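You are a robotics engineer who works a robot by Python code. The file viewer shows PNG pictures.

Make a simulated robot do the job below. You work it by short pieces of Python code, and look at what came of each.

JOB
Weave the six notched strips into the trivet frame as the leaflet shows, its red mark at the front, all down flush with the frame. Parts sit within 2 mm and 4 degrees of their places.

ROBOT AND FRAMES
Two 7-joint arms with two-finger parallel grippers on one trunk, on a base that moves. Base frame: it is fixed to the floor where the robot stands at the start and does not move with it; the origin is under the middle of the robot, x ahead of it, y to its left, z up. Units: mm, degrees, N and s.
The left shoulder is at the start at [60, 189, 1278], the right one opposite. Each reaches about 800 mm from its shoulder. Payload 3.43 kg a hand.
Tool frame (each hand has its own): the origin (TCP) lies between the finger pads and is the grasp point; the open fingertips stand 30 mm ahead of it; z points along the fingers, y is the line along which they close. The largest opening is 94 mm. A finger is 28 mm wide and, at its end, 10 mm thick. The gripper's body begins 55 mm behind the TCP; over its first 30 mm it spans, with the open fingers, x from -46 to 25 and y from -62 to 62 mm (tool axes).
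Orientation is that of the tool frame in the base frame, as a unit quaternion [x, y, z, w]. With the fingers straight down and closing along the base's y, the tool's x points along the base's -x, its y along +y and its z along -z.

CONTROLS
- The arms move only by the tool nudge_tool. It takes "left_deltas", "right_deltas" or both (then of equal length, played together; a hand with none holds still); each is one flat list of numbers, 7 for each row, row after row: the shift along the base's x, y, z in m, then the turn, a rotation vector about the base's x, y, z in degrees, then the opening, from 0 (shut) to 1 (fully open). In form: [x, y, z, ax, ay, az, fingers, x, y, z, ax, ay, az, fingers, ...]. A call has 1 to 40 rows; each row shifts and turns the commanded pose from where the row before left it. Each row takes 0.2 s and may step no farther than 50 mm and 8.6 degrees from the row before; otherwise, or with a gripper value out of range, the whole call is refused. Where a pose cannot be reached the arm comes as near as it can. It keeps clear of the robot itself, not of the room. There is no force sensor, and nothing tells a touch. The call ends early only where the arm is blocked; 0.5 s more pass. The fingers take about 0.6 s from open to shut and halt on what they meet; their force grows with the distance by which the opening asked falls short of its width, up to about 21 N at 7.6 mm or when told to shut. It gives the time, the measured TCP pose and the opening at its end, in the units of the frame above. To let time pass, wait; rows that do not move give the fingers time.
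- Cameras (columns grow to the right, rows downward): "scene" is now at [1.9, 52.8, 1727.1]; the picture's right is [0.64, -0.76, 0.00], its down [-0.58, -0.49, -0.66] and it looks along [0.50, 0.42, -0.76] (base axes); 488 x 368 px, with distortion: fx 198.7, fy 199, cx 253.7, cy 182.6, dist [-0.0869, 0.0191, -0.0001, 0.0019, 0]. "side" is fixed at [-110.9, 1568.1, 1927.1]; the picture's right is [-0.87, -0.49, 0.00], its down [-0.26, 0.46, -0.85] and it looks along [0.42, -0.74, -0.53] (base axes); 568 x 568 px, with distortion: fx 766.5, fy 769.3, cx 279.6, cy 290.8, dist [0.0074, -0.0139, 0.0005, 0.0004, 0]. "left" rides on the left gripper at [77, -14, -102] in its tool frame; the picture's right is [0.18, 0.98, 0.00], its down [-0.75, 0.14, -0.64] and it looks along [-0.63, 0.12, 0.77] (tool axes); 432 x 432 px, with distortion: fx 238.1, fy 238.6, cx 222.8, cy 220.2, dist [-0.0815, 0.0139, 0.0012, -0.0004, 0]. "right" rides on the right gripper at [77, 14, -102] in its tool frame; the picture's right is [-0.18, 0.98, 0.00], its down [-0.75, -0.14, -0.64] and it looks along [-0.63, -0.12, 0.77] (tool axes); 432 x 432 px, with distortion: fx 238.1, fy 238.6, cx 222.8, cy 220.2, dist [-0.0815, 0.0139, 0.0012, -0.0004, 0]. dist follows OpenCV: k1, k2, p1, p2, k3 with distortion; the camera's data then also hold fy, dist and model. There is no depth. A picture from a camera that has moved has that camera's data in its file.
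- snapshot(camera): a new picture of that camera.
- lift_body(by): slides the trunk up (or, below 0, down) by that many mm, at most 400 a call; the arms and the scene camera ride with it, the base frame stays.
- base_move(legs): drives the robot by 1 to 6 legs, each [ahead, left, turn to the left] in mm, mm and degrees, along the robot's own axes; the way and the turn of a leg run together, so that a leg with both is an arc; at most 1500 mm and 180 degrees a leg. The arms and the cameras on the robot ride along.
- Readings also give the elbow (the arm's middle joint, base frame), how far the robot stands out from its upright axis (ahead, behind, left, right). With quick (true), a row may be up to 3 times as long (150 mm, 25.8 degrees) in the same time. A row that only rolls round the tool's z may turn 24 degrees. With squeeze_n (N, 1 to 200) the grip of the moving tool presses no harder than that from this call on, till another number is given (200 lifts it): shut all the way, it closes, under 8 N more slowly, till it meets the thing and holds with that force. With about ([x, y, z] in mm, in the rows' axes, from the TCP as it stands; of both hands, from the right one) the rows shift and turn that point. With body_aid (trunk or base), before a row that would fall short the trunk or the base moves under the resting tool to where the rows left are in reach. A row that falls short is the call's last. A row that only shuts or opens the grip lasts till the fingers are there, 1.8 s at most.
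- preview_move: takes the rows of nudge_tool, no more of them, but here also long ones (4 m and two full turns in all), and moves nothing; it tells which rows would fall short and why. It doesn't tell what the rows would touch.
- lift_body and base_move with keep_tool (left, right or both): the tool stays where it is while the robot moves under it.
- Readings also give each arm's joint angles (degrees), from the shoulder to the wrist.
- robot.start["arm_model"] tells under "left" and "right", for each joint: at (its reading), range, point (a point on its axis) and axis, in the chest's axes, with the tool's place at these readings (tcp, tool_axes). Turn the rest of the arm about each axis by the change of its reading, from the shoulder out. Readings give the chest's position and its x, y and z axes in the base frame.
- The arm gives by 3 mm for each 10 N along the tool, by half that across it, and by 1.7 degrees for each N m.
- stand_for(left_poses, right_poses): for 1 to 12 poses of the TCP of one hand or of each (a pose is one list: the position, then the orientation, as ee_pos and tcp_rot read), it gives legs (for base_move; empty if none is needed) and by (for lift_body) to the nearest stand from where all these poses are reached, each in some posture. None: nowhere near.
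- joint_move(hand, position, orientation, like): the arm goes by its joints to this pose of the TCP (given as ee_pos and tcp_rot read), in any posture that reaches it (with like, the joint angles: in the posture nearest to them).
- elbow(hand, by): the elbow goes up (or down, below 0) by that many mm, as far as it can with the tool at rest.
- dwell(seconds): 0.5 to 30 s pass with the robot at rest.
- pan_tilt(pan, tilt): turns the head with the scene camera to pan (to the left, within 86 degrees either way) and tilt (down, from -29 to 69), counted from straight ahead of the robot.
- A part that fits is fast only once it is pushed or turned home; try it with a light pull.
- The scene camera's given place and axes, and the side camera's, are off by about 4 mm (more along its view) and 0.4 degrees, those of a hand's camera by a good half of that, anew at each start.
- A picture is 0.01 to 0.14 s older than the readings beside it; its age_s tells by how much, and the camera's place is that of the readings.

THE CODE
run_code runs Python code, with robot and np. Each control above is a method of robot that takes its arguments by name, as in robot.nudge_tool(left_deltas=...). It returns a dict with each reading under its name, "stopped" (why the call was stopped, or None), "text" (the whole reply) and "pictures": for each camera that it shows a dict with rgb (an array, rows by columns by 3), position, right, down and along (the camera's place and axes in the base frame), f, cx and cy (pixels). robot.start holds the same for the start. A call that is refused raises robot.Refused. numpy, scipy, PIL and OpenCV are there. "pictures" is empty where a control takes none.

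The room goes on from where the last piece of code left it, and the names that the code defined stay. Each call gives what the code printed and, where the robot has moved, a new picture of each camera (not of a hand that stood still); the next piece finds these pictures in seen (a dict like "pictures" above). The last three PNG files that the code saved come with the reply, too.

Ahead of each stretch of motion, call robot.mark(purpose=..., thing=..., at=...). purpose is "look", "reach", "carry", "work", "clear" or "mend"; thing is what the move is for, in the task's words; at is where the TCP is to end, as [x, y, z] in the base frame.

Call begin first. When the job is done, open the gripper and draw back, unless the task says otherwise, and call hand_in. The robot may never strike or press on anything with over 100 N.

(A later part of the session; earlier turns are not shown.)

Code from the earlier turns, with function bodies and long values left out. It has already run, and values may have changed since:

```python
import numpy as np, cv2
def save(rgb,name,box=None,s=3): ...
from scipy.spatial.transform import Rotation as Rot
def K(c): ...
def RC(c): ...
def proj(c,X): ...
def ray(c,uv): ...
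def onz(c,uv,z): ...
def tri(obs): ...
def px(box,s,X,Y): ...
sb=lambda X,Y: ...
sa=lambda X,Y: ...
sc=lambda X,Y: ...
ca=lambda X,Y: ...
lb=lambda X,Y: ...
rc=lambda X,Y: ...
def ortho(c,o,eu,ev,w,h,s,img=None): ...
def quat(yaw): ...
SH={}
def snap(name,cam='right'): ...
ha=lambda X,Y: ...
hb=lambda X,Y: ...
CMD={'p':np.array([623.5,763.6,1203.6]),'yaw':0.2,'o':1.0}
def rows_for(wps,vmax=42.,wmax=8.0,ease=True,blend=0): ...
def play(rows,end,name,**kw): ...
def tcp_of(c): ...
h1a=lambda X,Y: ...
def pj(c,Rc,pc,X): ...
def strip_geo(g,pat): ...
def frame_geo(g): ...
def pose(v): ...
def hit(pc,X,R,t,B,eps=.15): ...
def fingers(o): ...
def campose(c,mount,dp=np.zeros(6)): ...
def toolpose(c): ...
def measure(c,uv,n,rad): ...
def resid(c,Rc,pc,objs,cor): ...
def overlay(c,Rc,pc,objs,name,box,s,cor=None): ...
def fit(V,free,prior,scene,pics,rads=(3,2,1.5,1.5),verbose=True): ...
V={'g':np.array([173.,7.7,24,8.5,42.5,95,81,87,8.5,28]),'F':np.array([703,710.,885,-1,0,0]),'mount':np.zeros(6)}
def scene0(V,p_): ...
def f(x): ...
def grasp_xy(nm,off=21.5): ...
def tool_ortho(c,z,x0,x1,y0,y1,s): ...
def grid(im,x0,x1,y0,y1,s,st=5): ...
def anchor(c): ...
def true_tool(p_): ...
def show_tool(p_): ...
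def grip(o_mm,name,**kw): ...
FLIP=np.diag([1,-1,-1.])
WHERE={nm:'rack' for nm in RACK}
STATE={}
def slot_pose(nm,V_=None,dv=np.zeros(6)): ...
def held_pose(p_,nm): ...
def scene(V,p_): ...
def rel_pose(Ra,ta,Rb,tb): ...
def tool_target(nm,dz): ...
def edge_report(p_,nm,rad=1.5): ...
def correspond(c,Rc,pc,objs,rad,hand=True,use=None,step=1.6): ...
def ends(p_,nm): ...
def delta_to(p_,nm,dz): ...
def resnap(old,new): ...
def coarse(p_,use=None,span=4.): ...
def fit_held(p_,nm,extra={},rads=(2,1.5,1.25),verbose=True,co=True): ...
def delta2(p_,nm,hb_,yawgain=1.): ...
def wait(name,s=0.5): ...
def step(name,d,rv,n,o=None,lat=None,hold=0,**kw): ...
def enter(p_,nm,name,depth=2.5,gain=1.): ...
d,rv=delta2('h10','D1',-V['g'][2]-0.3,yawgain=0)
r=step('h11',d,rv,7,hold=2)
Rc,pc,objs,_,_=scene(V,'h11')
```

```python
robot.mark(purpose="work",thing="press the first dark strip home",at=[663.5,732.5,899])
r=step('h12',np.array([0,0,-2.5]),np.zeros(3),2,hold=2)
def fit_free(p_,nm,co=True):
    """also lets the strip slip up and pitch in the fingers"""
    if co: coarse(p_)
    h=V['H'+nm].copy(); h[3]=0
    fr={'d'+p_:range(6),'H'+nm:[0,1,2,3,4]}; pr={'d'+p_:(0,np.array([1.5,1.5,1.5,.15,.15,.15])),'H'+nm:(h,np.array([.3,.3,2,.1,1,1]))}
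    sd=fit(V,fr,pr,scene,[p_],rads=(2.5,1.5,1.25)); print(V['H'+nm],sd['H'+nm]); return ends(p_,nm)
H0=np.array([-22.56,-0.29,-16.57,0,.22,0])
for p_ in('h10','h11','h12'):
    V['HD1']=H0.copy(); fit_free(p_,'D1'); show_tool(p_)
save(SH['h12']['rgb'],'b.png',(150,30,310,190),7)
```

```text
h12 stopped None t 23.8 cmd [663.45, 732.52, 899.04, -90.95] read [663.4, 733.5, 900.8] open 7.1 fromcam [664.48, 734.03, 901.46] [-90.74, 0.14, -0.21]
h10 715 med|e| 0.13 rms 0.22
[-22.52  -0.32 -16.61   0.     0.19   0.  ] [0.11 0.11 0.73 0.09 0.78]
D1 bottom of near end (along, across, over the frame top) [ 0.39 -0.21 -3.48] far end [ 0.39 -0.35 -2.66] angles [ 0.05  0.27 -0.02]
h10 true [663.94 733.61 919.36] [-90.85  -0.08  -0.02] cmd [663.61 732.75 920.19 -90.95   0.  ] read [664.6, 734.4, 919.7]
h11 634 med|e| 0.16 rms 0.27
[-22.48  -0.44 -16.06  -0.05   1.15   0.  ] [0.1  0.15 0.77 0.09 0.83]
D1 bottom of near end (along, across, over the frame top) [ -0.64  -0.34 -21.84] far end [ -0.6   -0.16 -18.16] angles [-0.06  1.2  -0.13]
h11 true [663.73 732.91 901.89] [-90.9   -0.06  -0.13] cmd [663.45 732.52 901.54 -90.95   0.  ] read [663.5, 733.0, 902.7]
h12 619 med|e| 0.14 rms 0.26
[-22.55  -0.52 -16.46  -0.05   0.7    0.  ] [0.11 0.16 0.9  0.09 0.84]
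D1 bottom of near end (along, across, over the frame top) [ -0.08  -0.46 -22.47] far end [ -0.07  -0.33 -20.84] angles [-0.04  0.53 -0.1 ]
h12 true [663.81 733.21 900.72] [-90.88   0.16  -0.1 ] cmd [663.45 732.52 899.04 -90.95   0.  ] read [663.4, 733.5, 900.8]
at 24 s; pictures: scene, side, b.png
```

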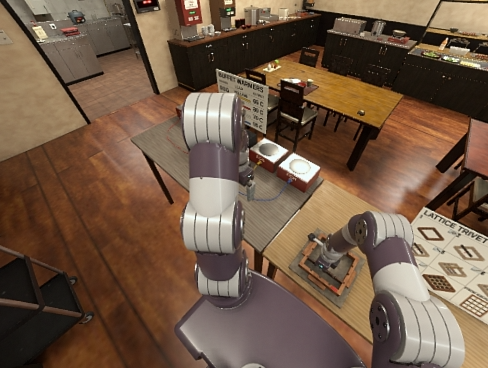

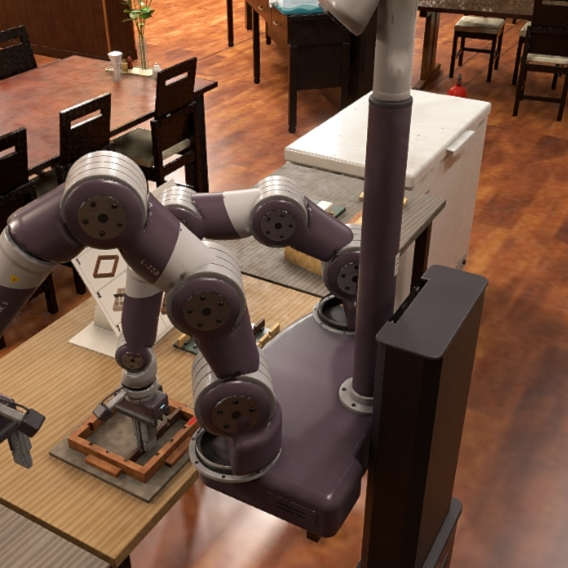

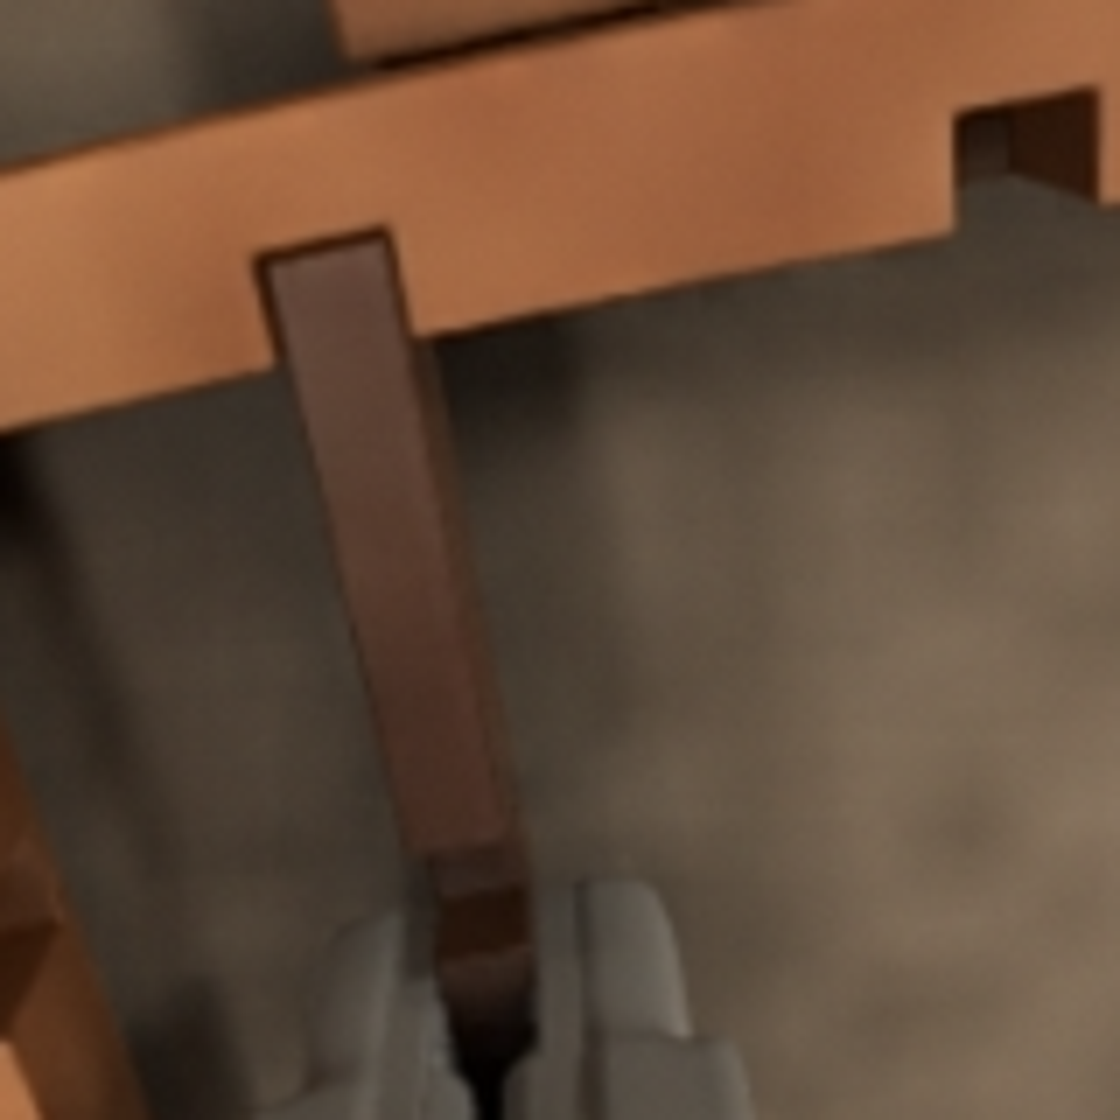

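```python
robot.mark(purpose="work",thing="light pull on the first dark strip",at=[663.5,732.5,903])
r=step('h13',np.array([0,0,4.2]),np.zeros(3),2,hold=2)
V['HD1']=H0.copy(); fit_free('h13','D1'); show_tool('h13')
save(SH['h13']['rgb'],'b.png',(150,30,310,190),7)
```

```text
h13 stopped None t 24.7 cmd [663.45, 732.52, 903.24, -90.95] read [662.4, 732.8, 904.3] open 7.1 fromcam [664.33, 733.19, 903.94] [-90.88, -0.07, -0.23]
h13 634 med|e| 0.15 rms 0.25
[-22.53  -0.34 -16.43  -0.03   1.29   0.  ] [0.11 0.16 1.   0.09 0.85]
D1 bottom of near end (along, across, over the frame top) [ -0.8   -0.25 -20.37] far end [ -0.75  -0.21 -16.3 ] angles [-0.01  1.33 -0.06]
h13 true [663.84 732.84 903.93] [-90.87  -0.05  -0.06] cmd [663.45 732.52 903.24 -90.95   0.  ] read [662.4, 732.8, 904.3]
at 25 s; pictures: scene, right, side, b.png
```

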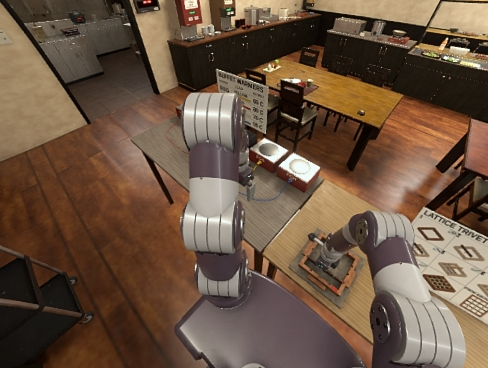

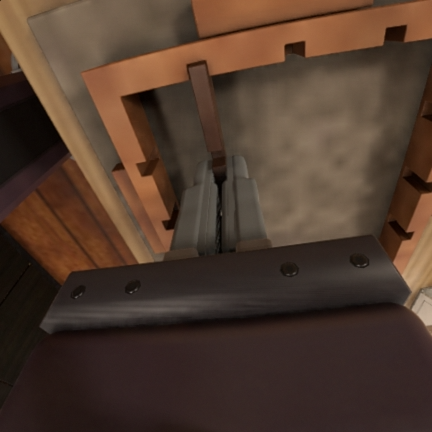

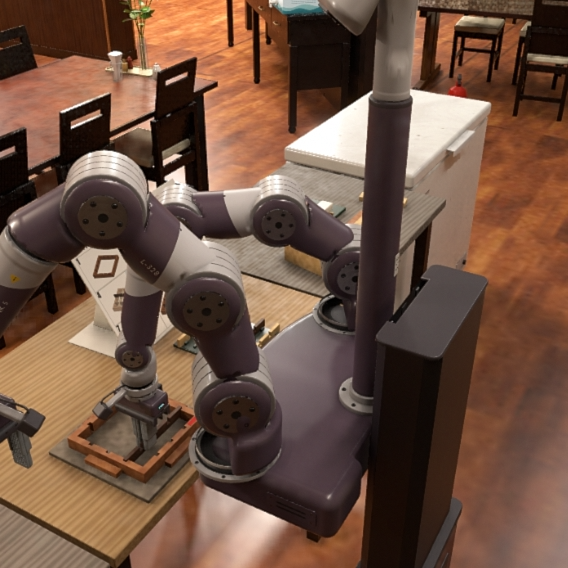

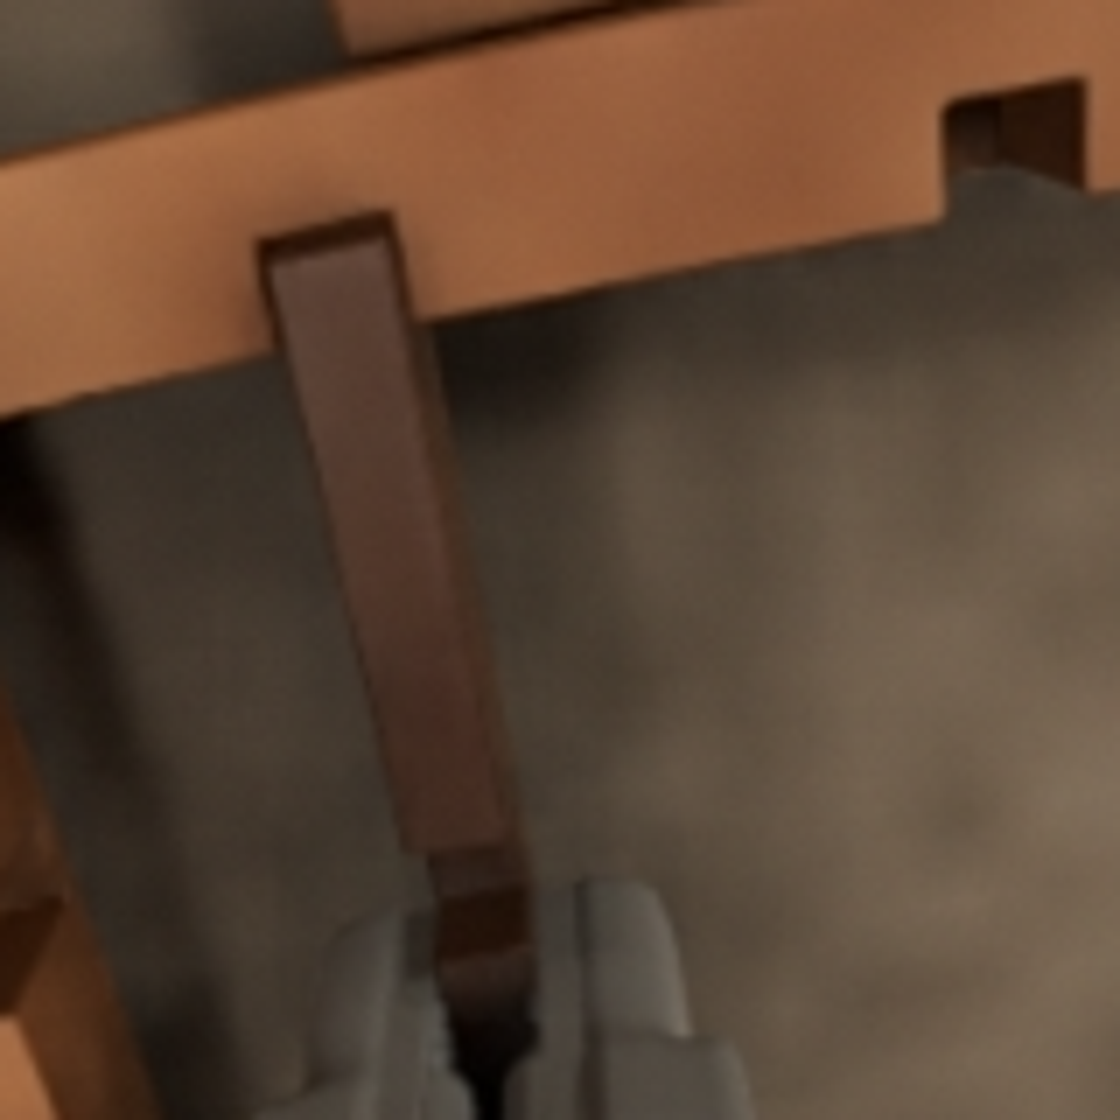

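```python
robot.mark(purpose="work",thing="press the first dark strip home",at=[663.5,732.5,900])
r=step('h14',np.array([0,0,-7.5]),np.zeros(3),3,hold=2)
V['HD1']=H0.copy(); fit_free('h14','D1'); show_tool('h14')
save(SH['h14']['rgb'],'b.png',(150,30,310,190),7)
```

```text
h14 stopped None t 25.8 cmd [663.45, 732.52, 895.74, -90.95] read [662.8, 732.0, 900.6] open 7.1 fromcam [664.62, 732.26, 901.49] [-90.78, -0.02, -0.15]
h14 632 med|e| 0.15 rms 0.27
[-22.48  -0.54 -15.98  -0.06   0.85   0.  ] [0.1  0.16 0.78 0.09 0.83]
D1 bottom of near end (along, across, over the frame top) [ -0.73  -0.52 -22.56] far end [ -0.71  -0.45 -20.06] angles [-0.02  0.82 -0.03]
h14 true [663.9  732.63 900.54] [-90.85   0.03  -0.03] cmd [663.45 732.52 895.74 -90.95   0.  ] read [662.8, 732.0, 900.6]
at 26 s; pictures: scene, right, side, b.png
```

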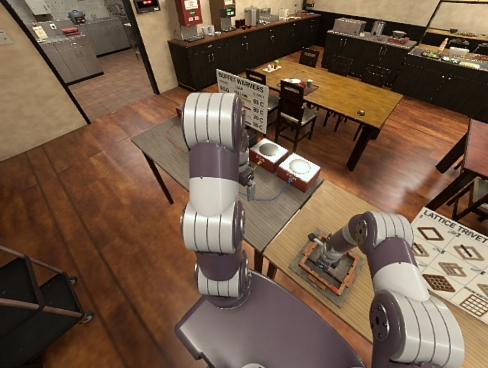

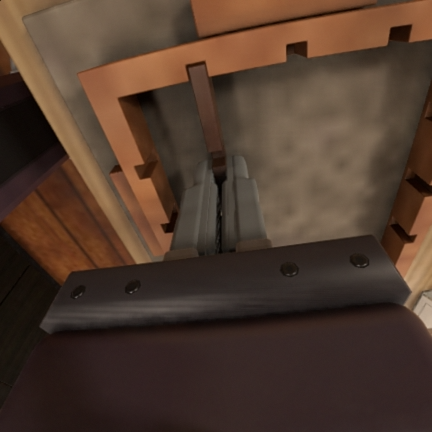

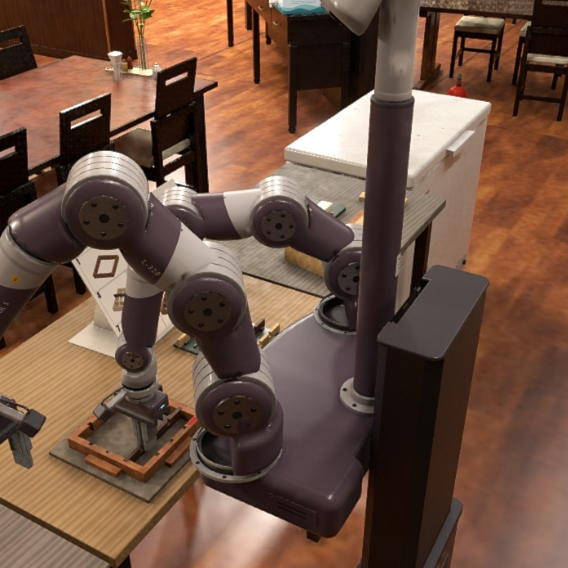

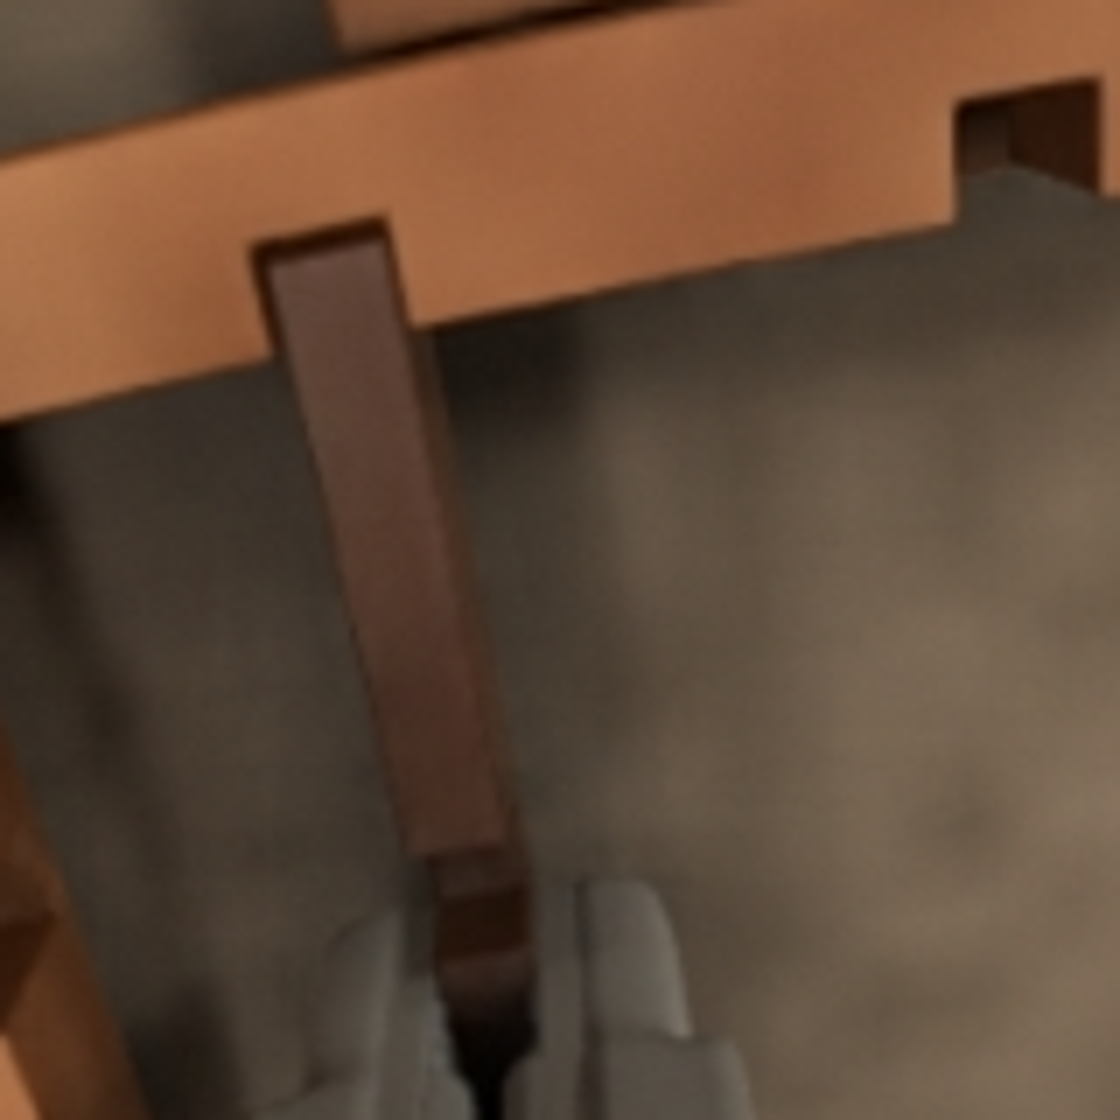

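```python
def arc_rows(p1,yaw1,ztop,o_end=None,v0=9.,v1=7.,vmax=40.,acc=9.,rad=45.,up_min=0,dn_min=0):
    """straight up, rounded over at ztop, straight down; the turn is made on the level part"""
    p0=CMD['p'].copy(); p1=np.array(p1,float); A=np.r_[p0[:2],ztop]; B=np.r_[p1[:2],ztop]; u=(B-A)/np.linalg.norm(B-A)
    ra=min(rad,ztop-p0[2]-up_min); rb=min(rad,ztop-p1[2]-dn_min); rh=min(70,np.linalg.norm(B-A)/2.2); t=np.linspace(0,1,30)[:,None]
    bez=lambda a,b,c:(1-t)**2*a+2*t*(1-t)*b+t*t*c
    Pth=np.vstack([p0,bez(A-[0,0,ra],A,A+u*rh),bez(B-u*rh,B,B-[0,0,rb]),p1])
    s=np.r_[0,np.cumsum(np.linalg.norm(np.diff(Pth,axis=0),axis=1)+1e-9)]
    hz=np.clip((Pth[:,:2]-p0[:2])@u[:2]/np.linalg.norm(B-A),0,1); Y=CMD['yaw']+(yaw1-CMD['yaw'])*hz
    vm=min(vmax,8.0*np.linalg.norm(B-A)/max(abs(yaw1-CMD['yaw']),1e-6))
    ss=np.linspace(0,s[-1],2000); v=np.minimum(vm,np.minimum(np.sqrt(v0**2*.4+2*acc*ss*.6),np.sqrt(v1**2*.2+2*acc*(s[-1]-ss)*.4)))
    tt=np.r_[0,np.cumsum(np.diff(ss)/v[1:])]; n=int(np.ceil(tt[-1])); sk=np.interp(np.linspace(0,tt[-1],n+1),tt,ss)
    Q=np.array([np.interp(sk,s,c) for c in(*Pth.T,Y)]).T; d=np.diff(Q,axis=0); o=CMD['o'] if o_end is None else o_end/94.
    rows=[]
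    for i in range(n): rows+=[d[i,0]/1e3,d[i,1]/1e3,d[i,2]/1e3,0,0,d[i,3],o]
    return [float(x) for x in rows],np.r_[Q[-1],o]
def holdrows(n,o=None): return [0,0,0,0,0,0,CMD['o'] if o is None else o]*n
def release(nm,name,ease):
    robot.mark(purpose="clear",thing="let go of the strip",at=[float(CMD['p'][0]),float(CMD['p'][1]),float(CMD['p'][2]+ease)])
    rows=([0,0,ease/1e3,0,0,0,0] if ease else [])+[0,0,0,0,0,0,24/94.]
    r=play([float(x) for x in rows],np.r_[CMD['p']+[0,0,ease],CMD['yaw'],24/94.],name)
    WHERE[nm]='in'; V['I'+nm]=np.zeros(6); return r
OFFG=np.array([0.3,0.2,0.])   # true minus commanded at rest, so far
def fetch(nm,name,what):
    xy,yw=grasp_xy(nm,22.); tgt=np.r_[xy,895.3]-OFFG
    robot.mark(purpose="reach",thing=what,at=[float(x) for x in tgt])
    rows,end=arc_rows(tgt,yw,952,up_min=22,dn_min=24); print(len(rows)//7,'rows')
    return play(rows+holdrows(3),end,name)
def fit_rack(p_,nm):
    coarse(p_); fr={'d'+p_:range(6),nm:[0,1,3]}; pr={'d'+p_:(0,np.array([1.5,1.5,1.5,.12,.12,.15])),nm:(V[nm].copy(),np.array([.3,.3,1,.1,1,1]))}
    fit(V,fr,pr,scene,[p_],rads=(2,1.5,1.25)); Rt,pt=true_tool(p_); v=V[nm].copy(); v[2]=V['zr'][0]
    h=rel_pose(Rt@FLIP,pt,*pose(v)); print(nm,'in the tool',h); show_tool(p_); return h
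r=release('D1','h15',3.5)
print(r['right_opening'])
assert r['right_opening']>20
r=fetch('L1','h16',"the light strip with one notch down and two up (step 3)")
fit_rack('h16','L1')
Rc,pc,objs,_,_=scene(V,'h16'); overlay(SH['h16'],Rc,pc,objs,'a.png',(0,0,432,280),3.5)
save(snap('s16','side')['rgb'],'c.png',(40,370,235,510),6)
```

```text
h15 stopped None t 26.8 cmd [663.45, 732.52, 899.24, -90.95] read [663.6, 731.2, 900.2] open 24.2 fromcam [665.4, 731.7, 900.95] [-90.87, -0.07, -0.15]
24.2
19 rows
h16 stopped None t 31.8 cmd [642.93, 363.16, 895.3, -90.98] read [642.3, 363.4, 896.5] open 24.2 fromcam [644.14, 364.07, 896.47] [-90.69, 0.06, -0.21]
h16 885 med|e| 0.14 rms 0.26
L1 in the tool [-22.55   0.43 -16.52  -0.17   0.07   0.36]
h16 true [643.44 363.76 895.24] [-90.75   0.06  -0.36] cmd [642.93 363.16 895.3  -90.98   0.26] read [642.3, 363.4, 896.5]
at 32 s; pictures: scene, right, side, a.png, c.png
```

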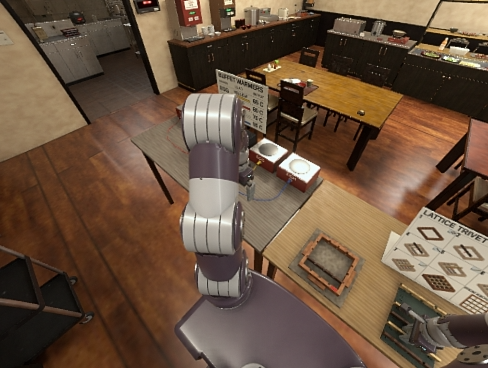

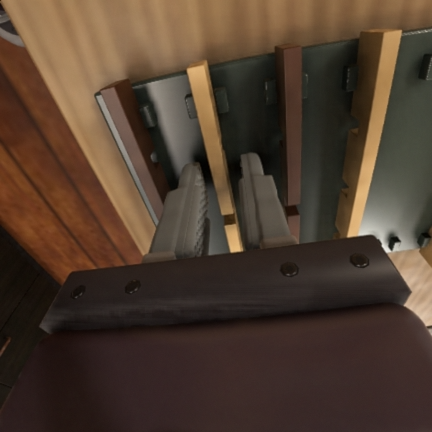

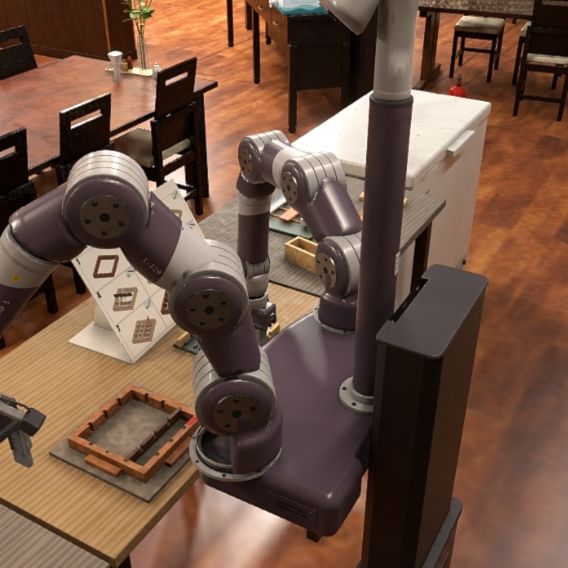

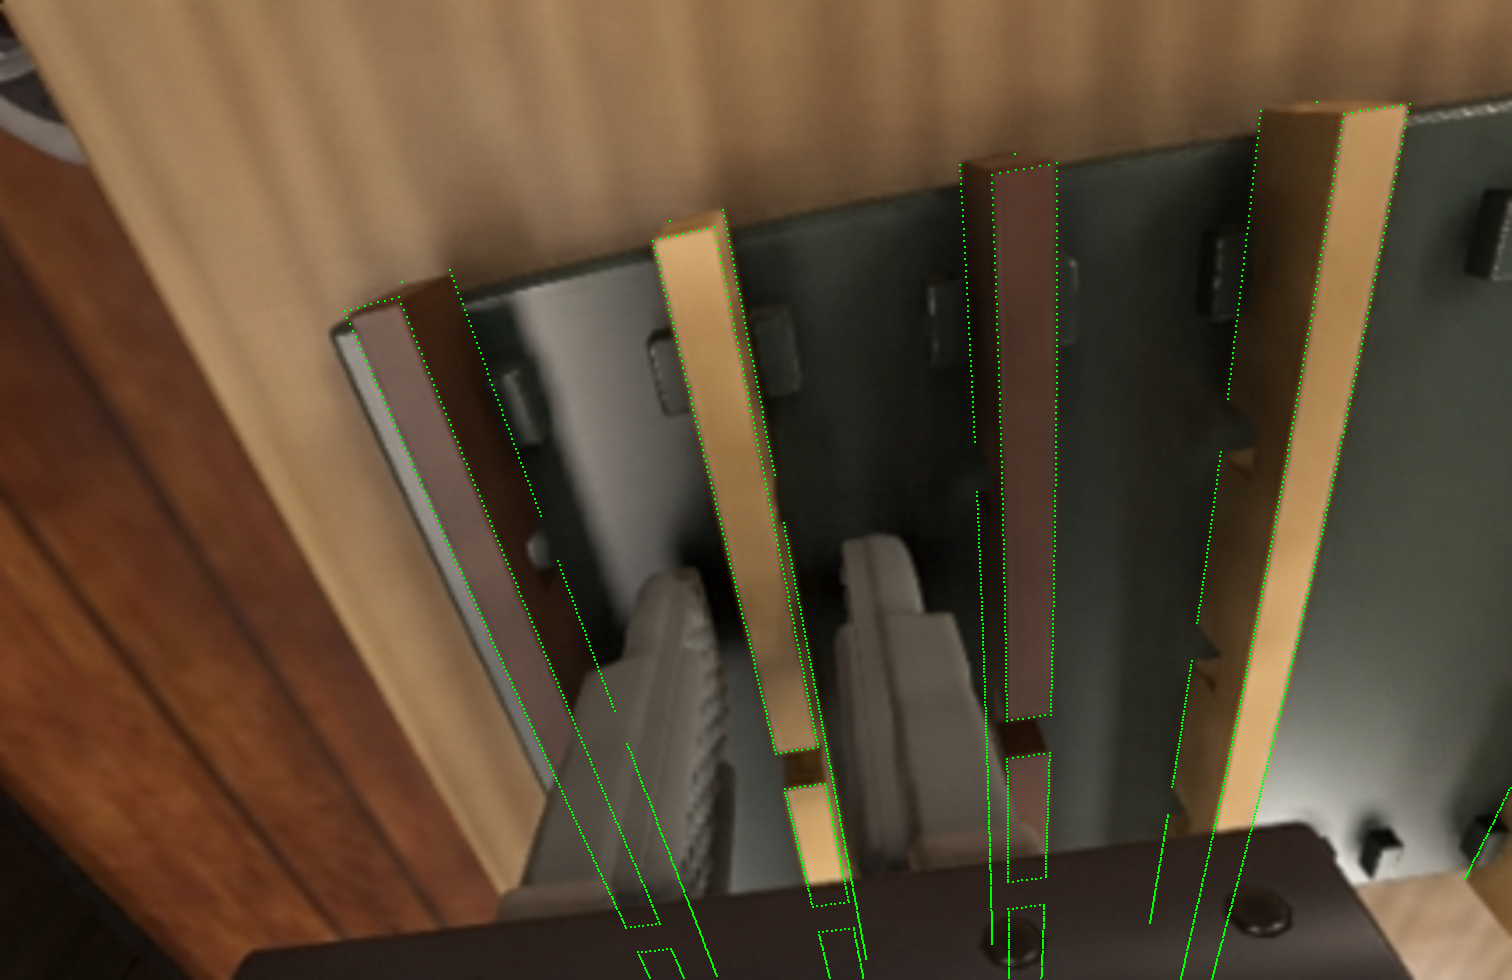

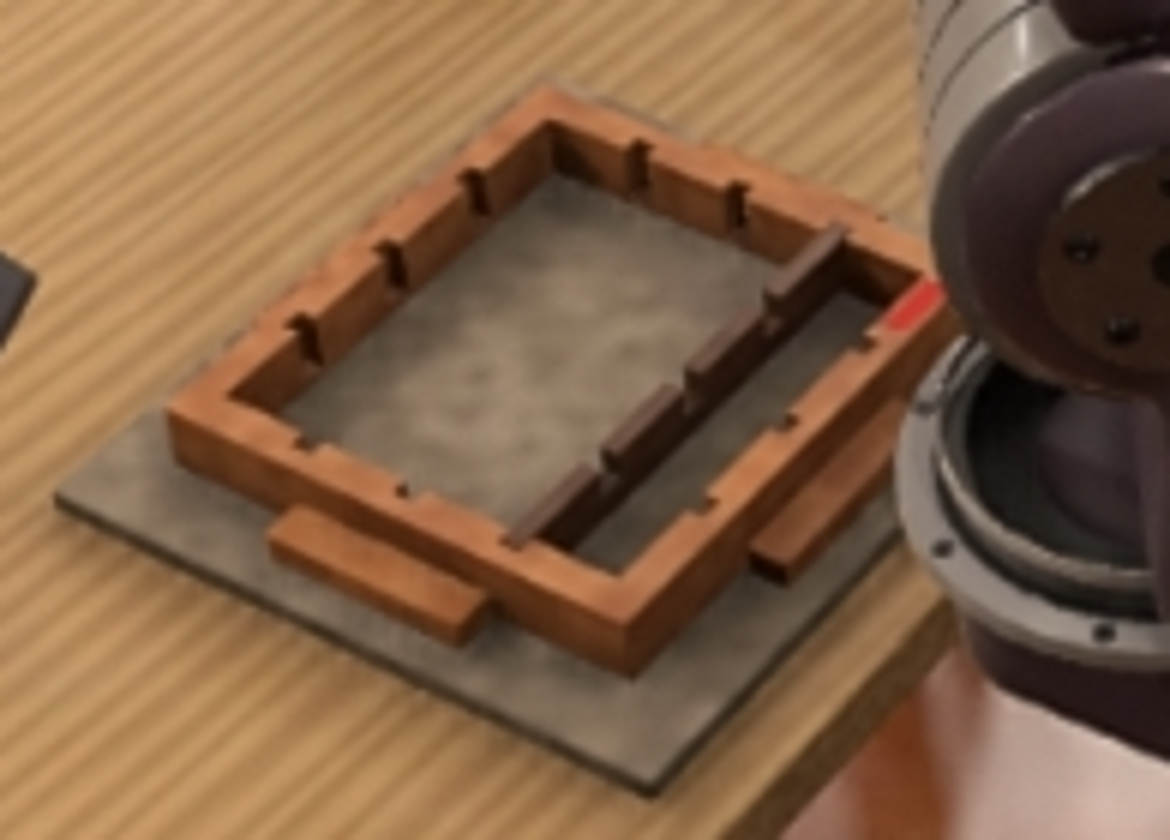

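```python
def take(nm,pre,name):
    h=fit_rack(pre,nm)
    r=grip(0,name); assert 6<r['right_opening']<8.5, r['right_opening']
    old=V[nm].copy(); STATE[name]=dict(WHERE); V['d'+name]=V['d'+pre].copy(); coarse(name)
    fit(V,{'d'+name:range(6),nm:[0,1,3]},{'d'+name:(0,np.array([1.5,1.5,1.5,.12,.12,.15])),nm:(old,np.array([1,.5,1,.2,1,1]))},scene,[name],rads=(2.5,1.5,1.25))
    Rt,pt=true_tool(name); v=V[nm].copy(); v[2]=V['zr'][0]; h=rel_pose(Rt@FLIP,pt,*pose(v)); V[nm]=old; print('held',h)
    h[1]+=np.radians(h[3])*(65-h[0])*.7; h[3]=0; h[5]=0; V['H'+nm]=h; WHERE[nm]='held'; STATE[name]=dict(WHERE); print('held',h)
def carry(nm,name,what,hb_=3.5):
    pt_,e_=tool_target(nm,V['g'][2]+hb_); pt_=pt_-OFFG
    robot.mark(purpose="carry",thing=what,at=[float(x) for x in tool_target(nm,0)[0]])
    rows,end=arc_rows(pt_,e_[0]-0.1,962,v0=6,up_min=28,dn_min=8); print(len(rows)//7,'rows',pt_,e_)
    pv=robot.preview_move(right_deltas=rows)['text']; assert pv.startswith('every'),pv
    return play(rows+holdrows(5),end,name)
take('L1','h16','h17')
r=carry('L1','h18',"the first light strip to the left slots")
fit_held('h18','L1',extra={'ID1':([0,1],np.array([.7,.5,1,1,1,1]))}); show_tool('h18')
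Rc,pc,objs,_,_=scene(V,'h18'); overlay(SH['h18'],Rc,pc,objs,'a.png',(0,0,432,280),3.5)
```

```text
h16 885 med|e| 0.14 rms 0.26
L1 in the tool [-22.56   0.42 -16.51  -0.16   0.08   0.36]
h16 true [643.45 363.73 895.24] [-90.74   0.07  -0.36] cmd [642.93 363.16 895.3  -90.98   0.26] read [642.3, 363.4, 896.5]
h17 stopped None t 32.4 cmd [642.93, 363.16, 895.3, -90.98] read [642.5, 363.6, 896.0] open 7.0 fromcam [643.49, 363.26, 895.97] [-90.83, 0.14, -0.17]
h17 833 med|e| 0.15 rms 0.25
held [-22.37  -0.43 -16.05  -0.03   0.12   0.36]
held [-22.37  -0.46 -16.05   0.     0.12   0.  ]
20 rows [684.7  752.62 925.45] [-0.89  0.    0.12]
h18 stopped None t 38.1 cmd [684.7, 752.62, 925.45, -0.99] read [685.1, 751.3, 924.9] open 7.0 fromcam [684.95, 751.93, 925.64] [-0.83, 0.19, 0.3]
h18 1242 med|e| 0.14 rms 0.23
dh18 [ 1.29  0.2  -0.5  -0.06  0.05 -0.09]
HL1 [-22.34  -0.35 -16.05  -0.02   0.12   0.  ]
ID1 [-0.43 -0.34  0.    0.    0.    0.  ]
L1 bottom of near end (along, across, over the frame top) [-0.95  0.88  3.41] far end [-0.95  1.01  2.68] angles [-0.04 -0.24 -0.13]
h18 true [686.13 751.91 925.09] [-0.91  0.13  0.35] cmd [684.7  752.62 925.45  -0.99   0.  ] read [685.1, 751.3, 924.9]
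at 38 s; pictures: scene, right, side, a.png
```

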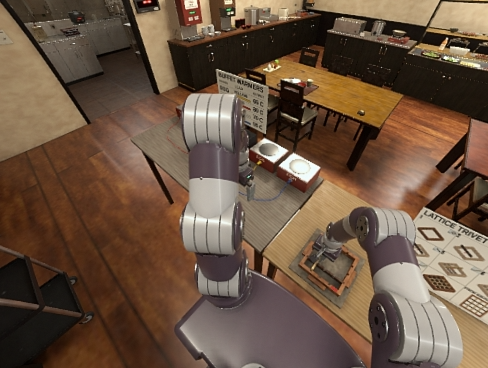

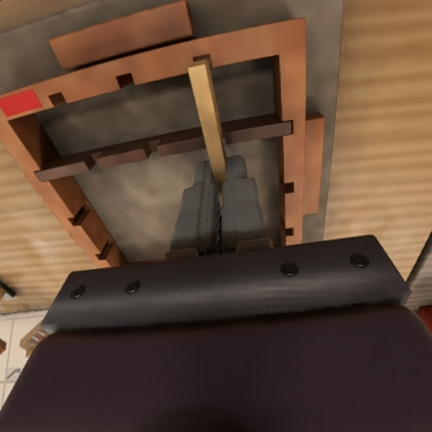

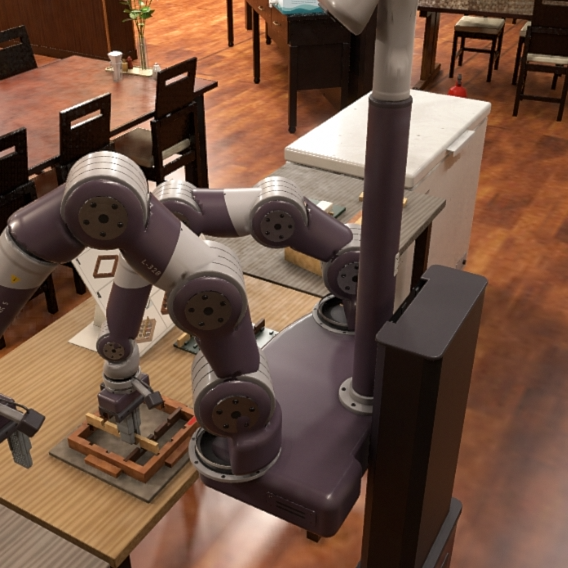

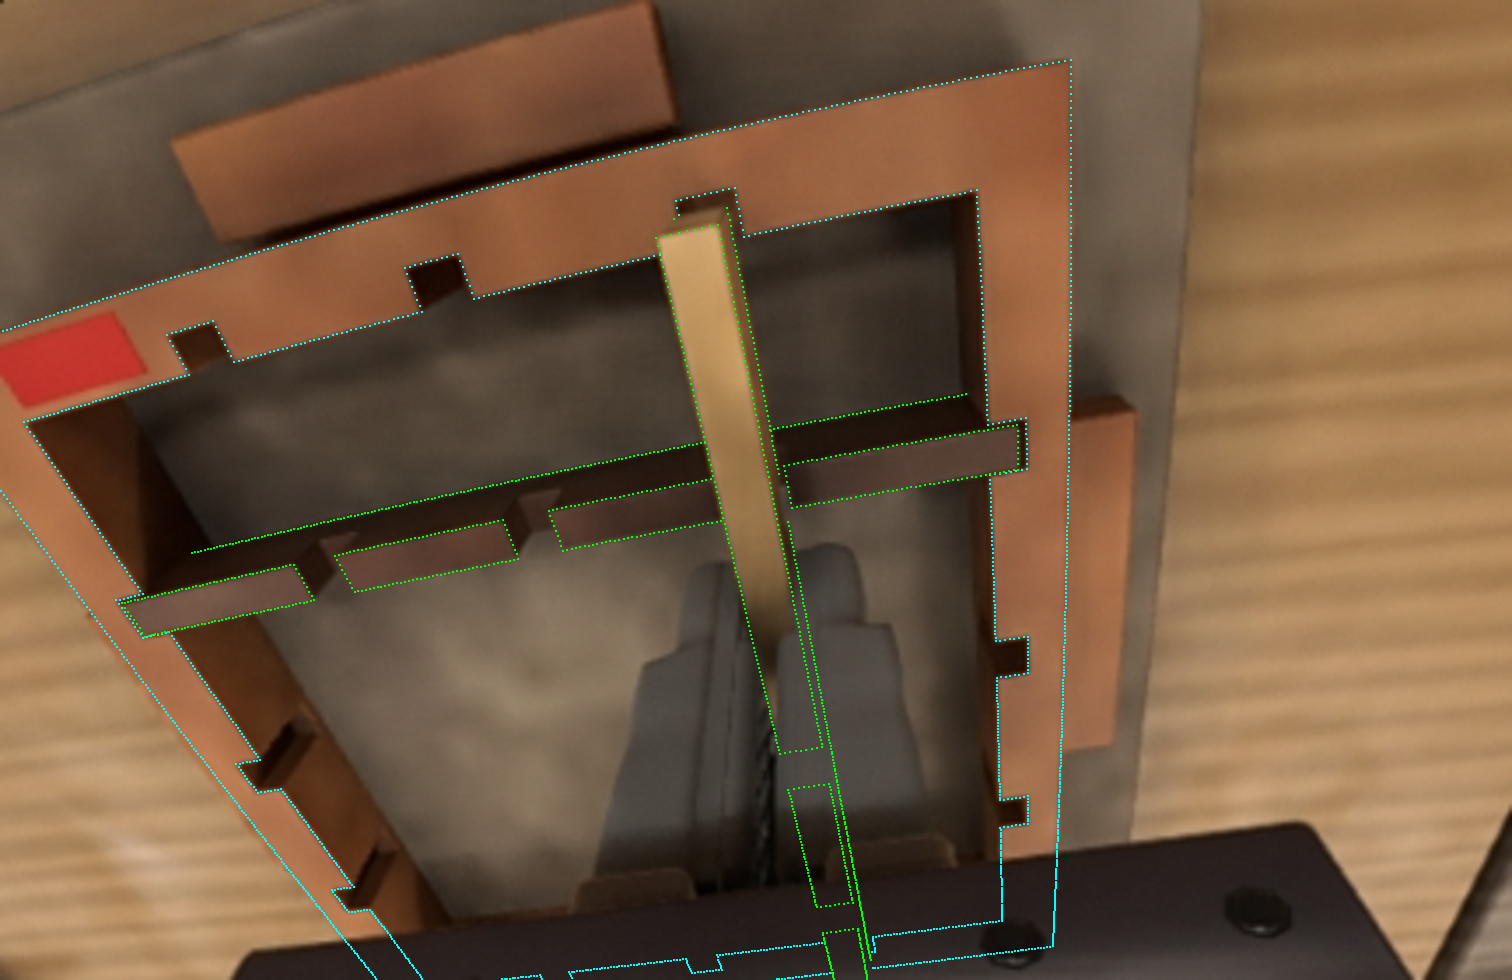

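```python
AIM={}
def delta2(p_,nm,hb_,yawgain=1.):
    a=AIM.get(nm,np.zeros(6)); Rs,ts=slot_pose(nm,V,a); Rh,th=held_pose(p_,nm); H=V['g'][2]; Rt,p0=true_tool(p_)
    yw=-rel_pose(Rs,ts,Rh,th)[3]*yawgain; dR=Rot.from_euler('z',yw,degrees=True).as_matrix()
    b=p0+dR@(Rh@np.array([0,0,-H])+th-p0); return ts+[0,0,hb_]-b,np.array([0,0,yw])
def crossings(nm):
    """where each placed strip's notch and body lie, in the new strip's slot axes (along, across)"""
    Rs,ts=slot_pose(nm); out={}
    for k,w in WHERE.items():
        if w=='in' and k[0]!=nm[0]:
            R0,t0=slot_pose(k); R1,t1=slot_pose(k,V,V['I'+k]); u=np.round(((ts-t0)@R0)[0]/V['g'][4])*V['g'][4]
            out[k]=((R1@[u,0,0]+t1-R0@[u,0,0]-t0)@Rs)[:2]
    print('crossings',out); return out
crossings('L1'); AIM['L1']=np.array([-.34,.2,0,0,0,0])
d,rv=delta2('h18','L1',1.2); print(d,rv)
r=step('h19',d,rv,1,hold=4)
fit_held('h19','L1',extra={'ID1':([0,1],np.array([.3,.3,1,1,1,1]))}); show_tool('h19')
```

```text
crossings {'D1': array([-0.34,  0.43])}
[-0.6   0.73 -1.85] [0.   0.   0.04]
h19 stopped None t 39.2 cmd [684.1, 753.36, 923.61, -0.95] read [685.6, 751.7, 924.0] open 7.0 fromcam [685.8, 753.46, 923.14] [-0.95, 0.24, 0.37]
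h19 1250 med|e| 0.13 rms 0.23
dh19 [-0.19 -0.59  0.18 -0.07 -0.02  0.03]
HL1 [-22.34  -0.34 -16.05  -0.01   0.12   0.  ]
ID1 [-0.42 -0.34  0.    0.    0.    0.  ]
L1 bottom of near end (along, across, over the frame top) [-0.47 -0.    1.69] far end [-0.46  0.13  0.98] angles [-0.04 -0.23 -0.16]
h19 true [685.65 752.78 923.37] [-0.92  0.17  0.35] cmd [684.1  753.36 923.61  -0.95   0.  ] read [685.6, 751.7, 924.0]
at 39 s; pictures: scene, side
```

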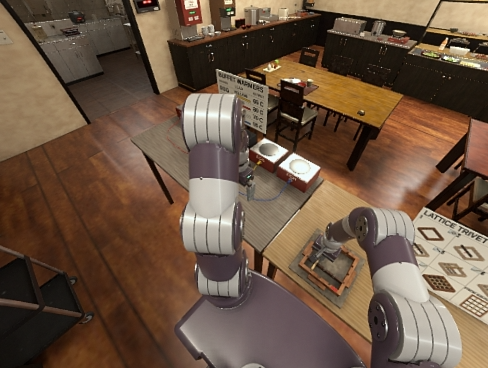

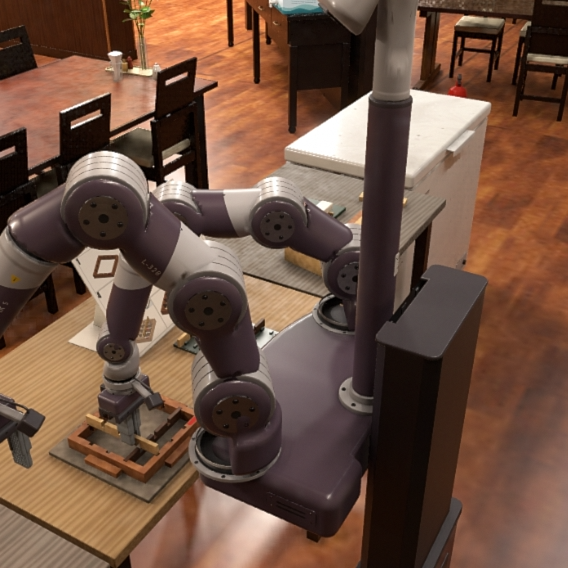

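```python
def go_down(p_,nm,name,depth,n,gain=1.,hold=2,yg=.5):
    d,rv=delta2(p_,nm,-depth,yawgain=yg); d[:2]*=gain; print('delta',d,rv); o=CMD['o']
    w=np.ones(n); w[0]=.4; w[-1]=.6; w/=w.sum(); rows=[]
    for i in range(n): f=1. if i==0 else 0; rows+=[d[0]*f/1e3,d[1]*f/1e3,d[2]*w[i]/1e3,0,0,rv[2]*f,o]
    return play([float(x) for x in rows]+holdrows(hold),np.r_[CMD['p']+d,CMD['yaw']+rv[2],o],name)
r=go_down('h19','L1','h20',8,5,gain=.7)
fit_held('h20','L1',extra={'ID1':([0,1],np.array([.3,.3,1,1,1,1]))}); show_tool('h20')
Rc,pc,objs,_,_=scene(V,'h20'); overlay(SH['h20'],Rc,pc,objs,'a.png',(150,30,310,190),7)
```

```text
delta [-0.09 -0.1  -9.33] [0.   0.   0.02]
h20 stopped None t 40.7 cmd [684.01, 753.26, 914.27, -0.92] read [684.4, 751.8, 914.8] open 7.0 fromcam [685.34, 752.51, 915.85] [-0.84, 0.13, 0.09]
h20 1289 med|e| 0.16 rms 0.27
dh20 [ 0.12 -0.01 -0.93 -0.    0.02 -0.11]
HL1 [-21.52  -0.49 -16.05  -0.07   0.12   0.  ]
ID1 [-0.45 -0.3   0.    0.    0.    0.  ]
L1 bottom of near end (along, across, over the frame top) [ 0.45  0.19 -7.07] far end [ 0.45  0.58 -7.03] angles [-0.13  0.01 -0.13]
h20 true [685.39 752.35 914.9 ] [-0.94  0.13  0.1 ] cmd [684.01 753.26 914.27  -0.92   0.  ] read [684.4, 751.8, 914.8]
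at 41 s; pictures: scene, right, side, a.png
```

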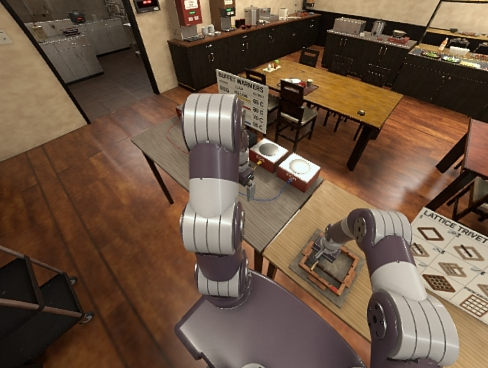

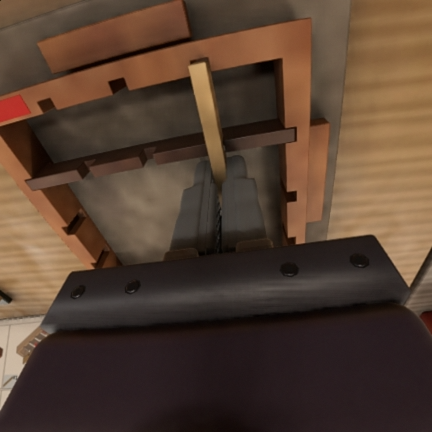

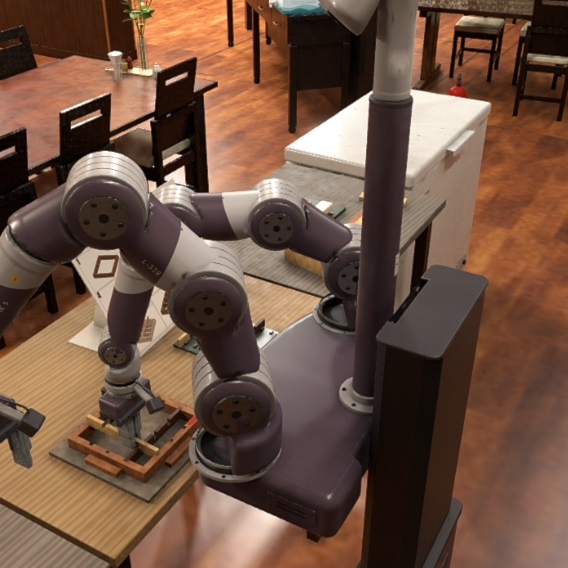

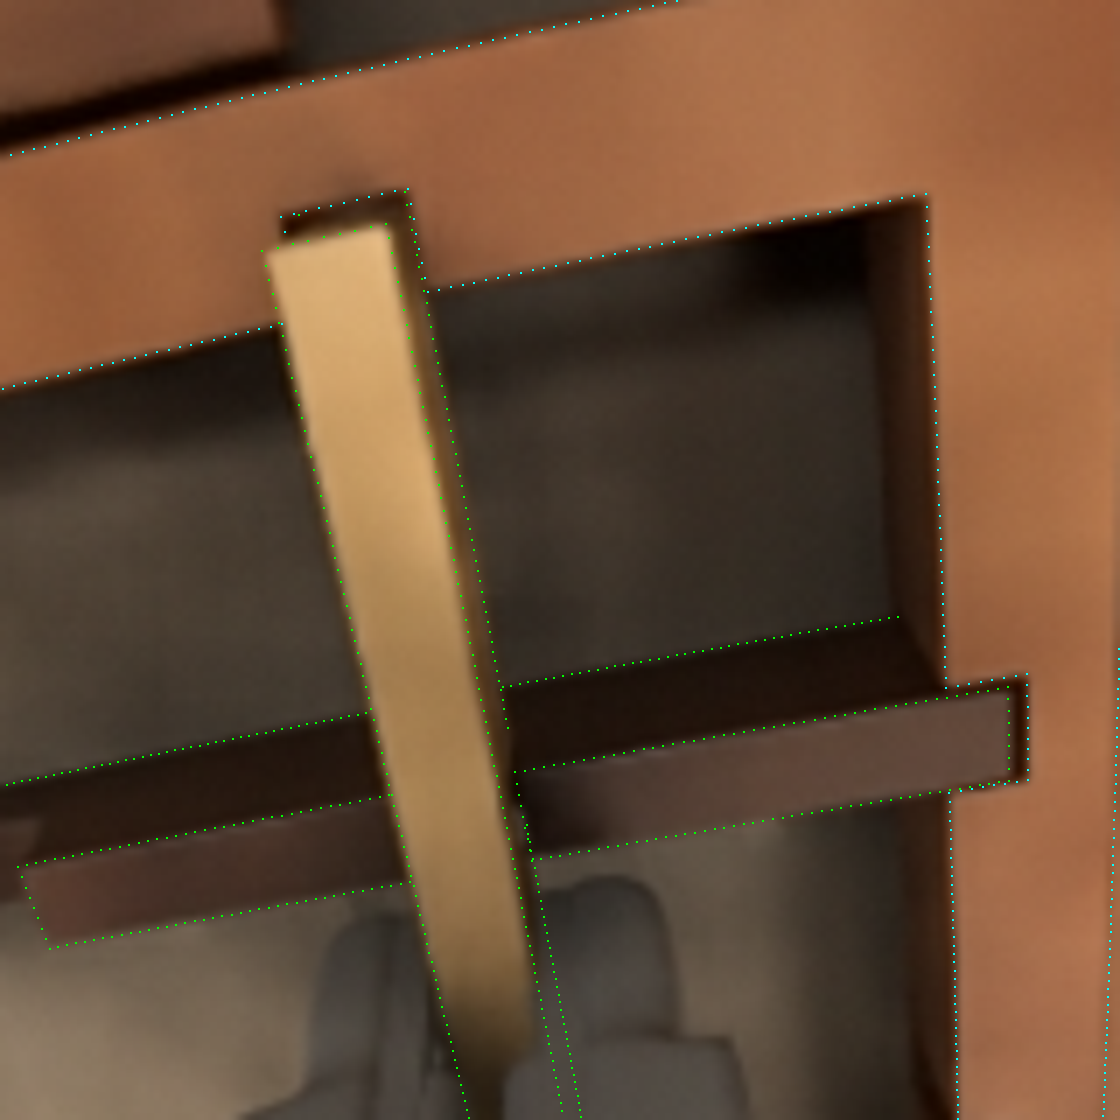

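```python
HL=np.array([-22.34,-0.34,-16.05,0,.12,0])
V['HL1']=HL.copy()
fr={'dh20':range(6),'HL1':[0,1,2,3,4]}; pr={'dh20':(0,np.array([1.5,1.5,1.5,.15,.15,.15])),'HL1':(HL,np.array([.6,.3,3,.1,5,1]))}
V['HL1'][4]=3
sd=fit(V,fr,pr,scene,['h20'],rads=(2,1.5,1.25)); print(V['HL1'],sd['HL1']); ends('h20','L1')
def side_check(p_,name,fn='c.png',box=(60,375,210,490),s=8):
    c=snap(name,'side'); Rc,pc=campose(c,np.zeros(6),V['ds0']); objs=scene(V,p_)[2]
    objs={k:v for k,v in objs.items() if k=='F' or STATE[p_][k]!='rack'}
    overlay(c,Rc,pc,objs,fn,box,s); return c
c=side_check('h20','s20'); save(c['rgb'],'b.png',(60,375,210,490),8)
Rc,pc,objs,_,_=scene(V,'h20'); overlay(SH['h20'],Rc,pc,objs,'a.png',(150,30,310,190),7)
```

```text
h20 1288 med|e| 0.15 rms 0.26
[-21.62  -0.36 -14.27  -0.05   2.99   0.  ] [0.1  0.12 1.29 0.09 1.08]
L1 bottom of near end (along, across, over the frame top) [-0.84  0.35 -9.64] far end [-0.62  0.68 -0.85] angles [-0.11  2.88 -0.12]
at 41 s; pictures: c.png, b.png, a.png
```

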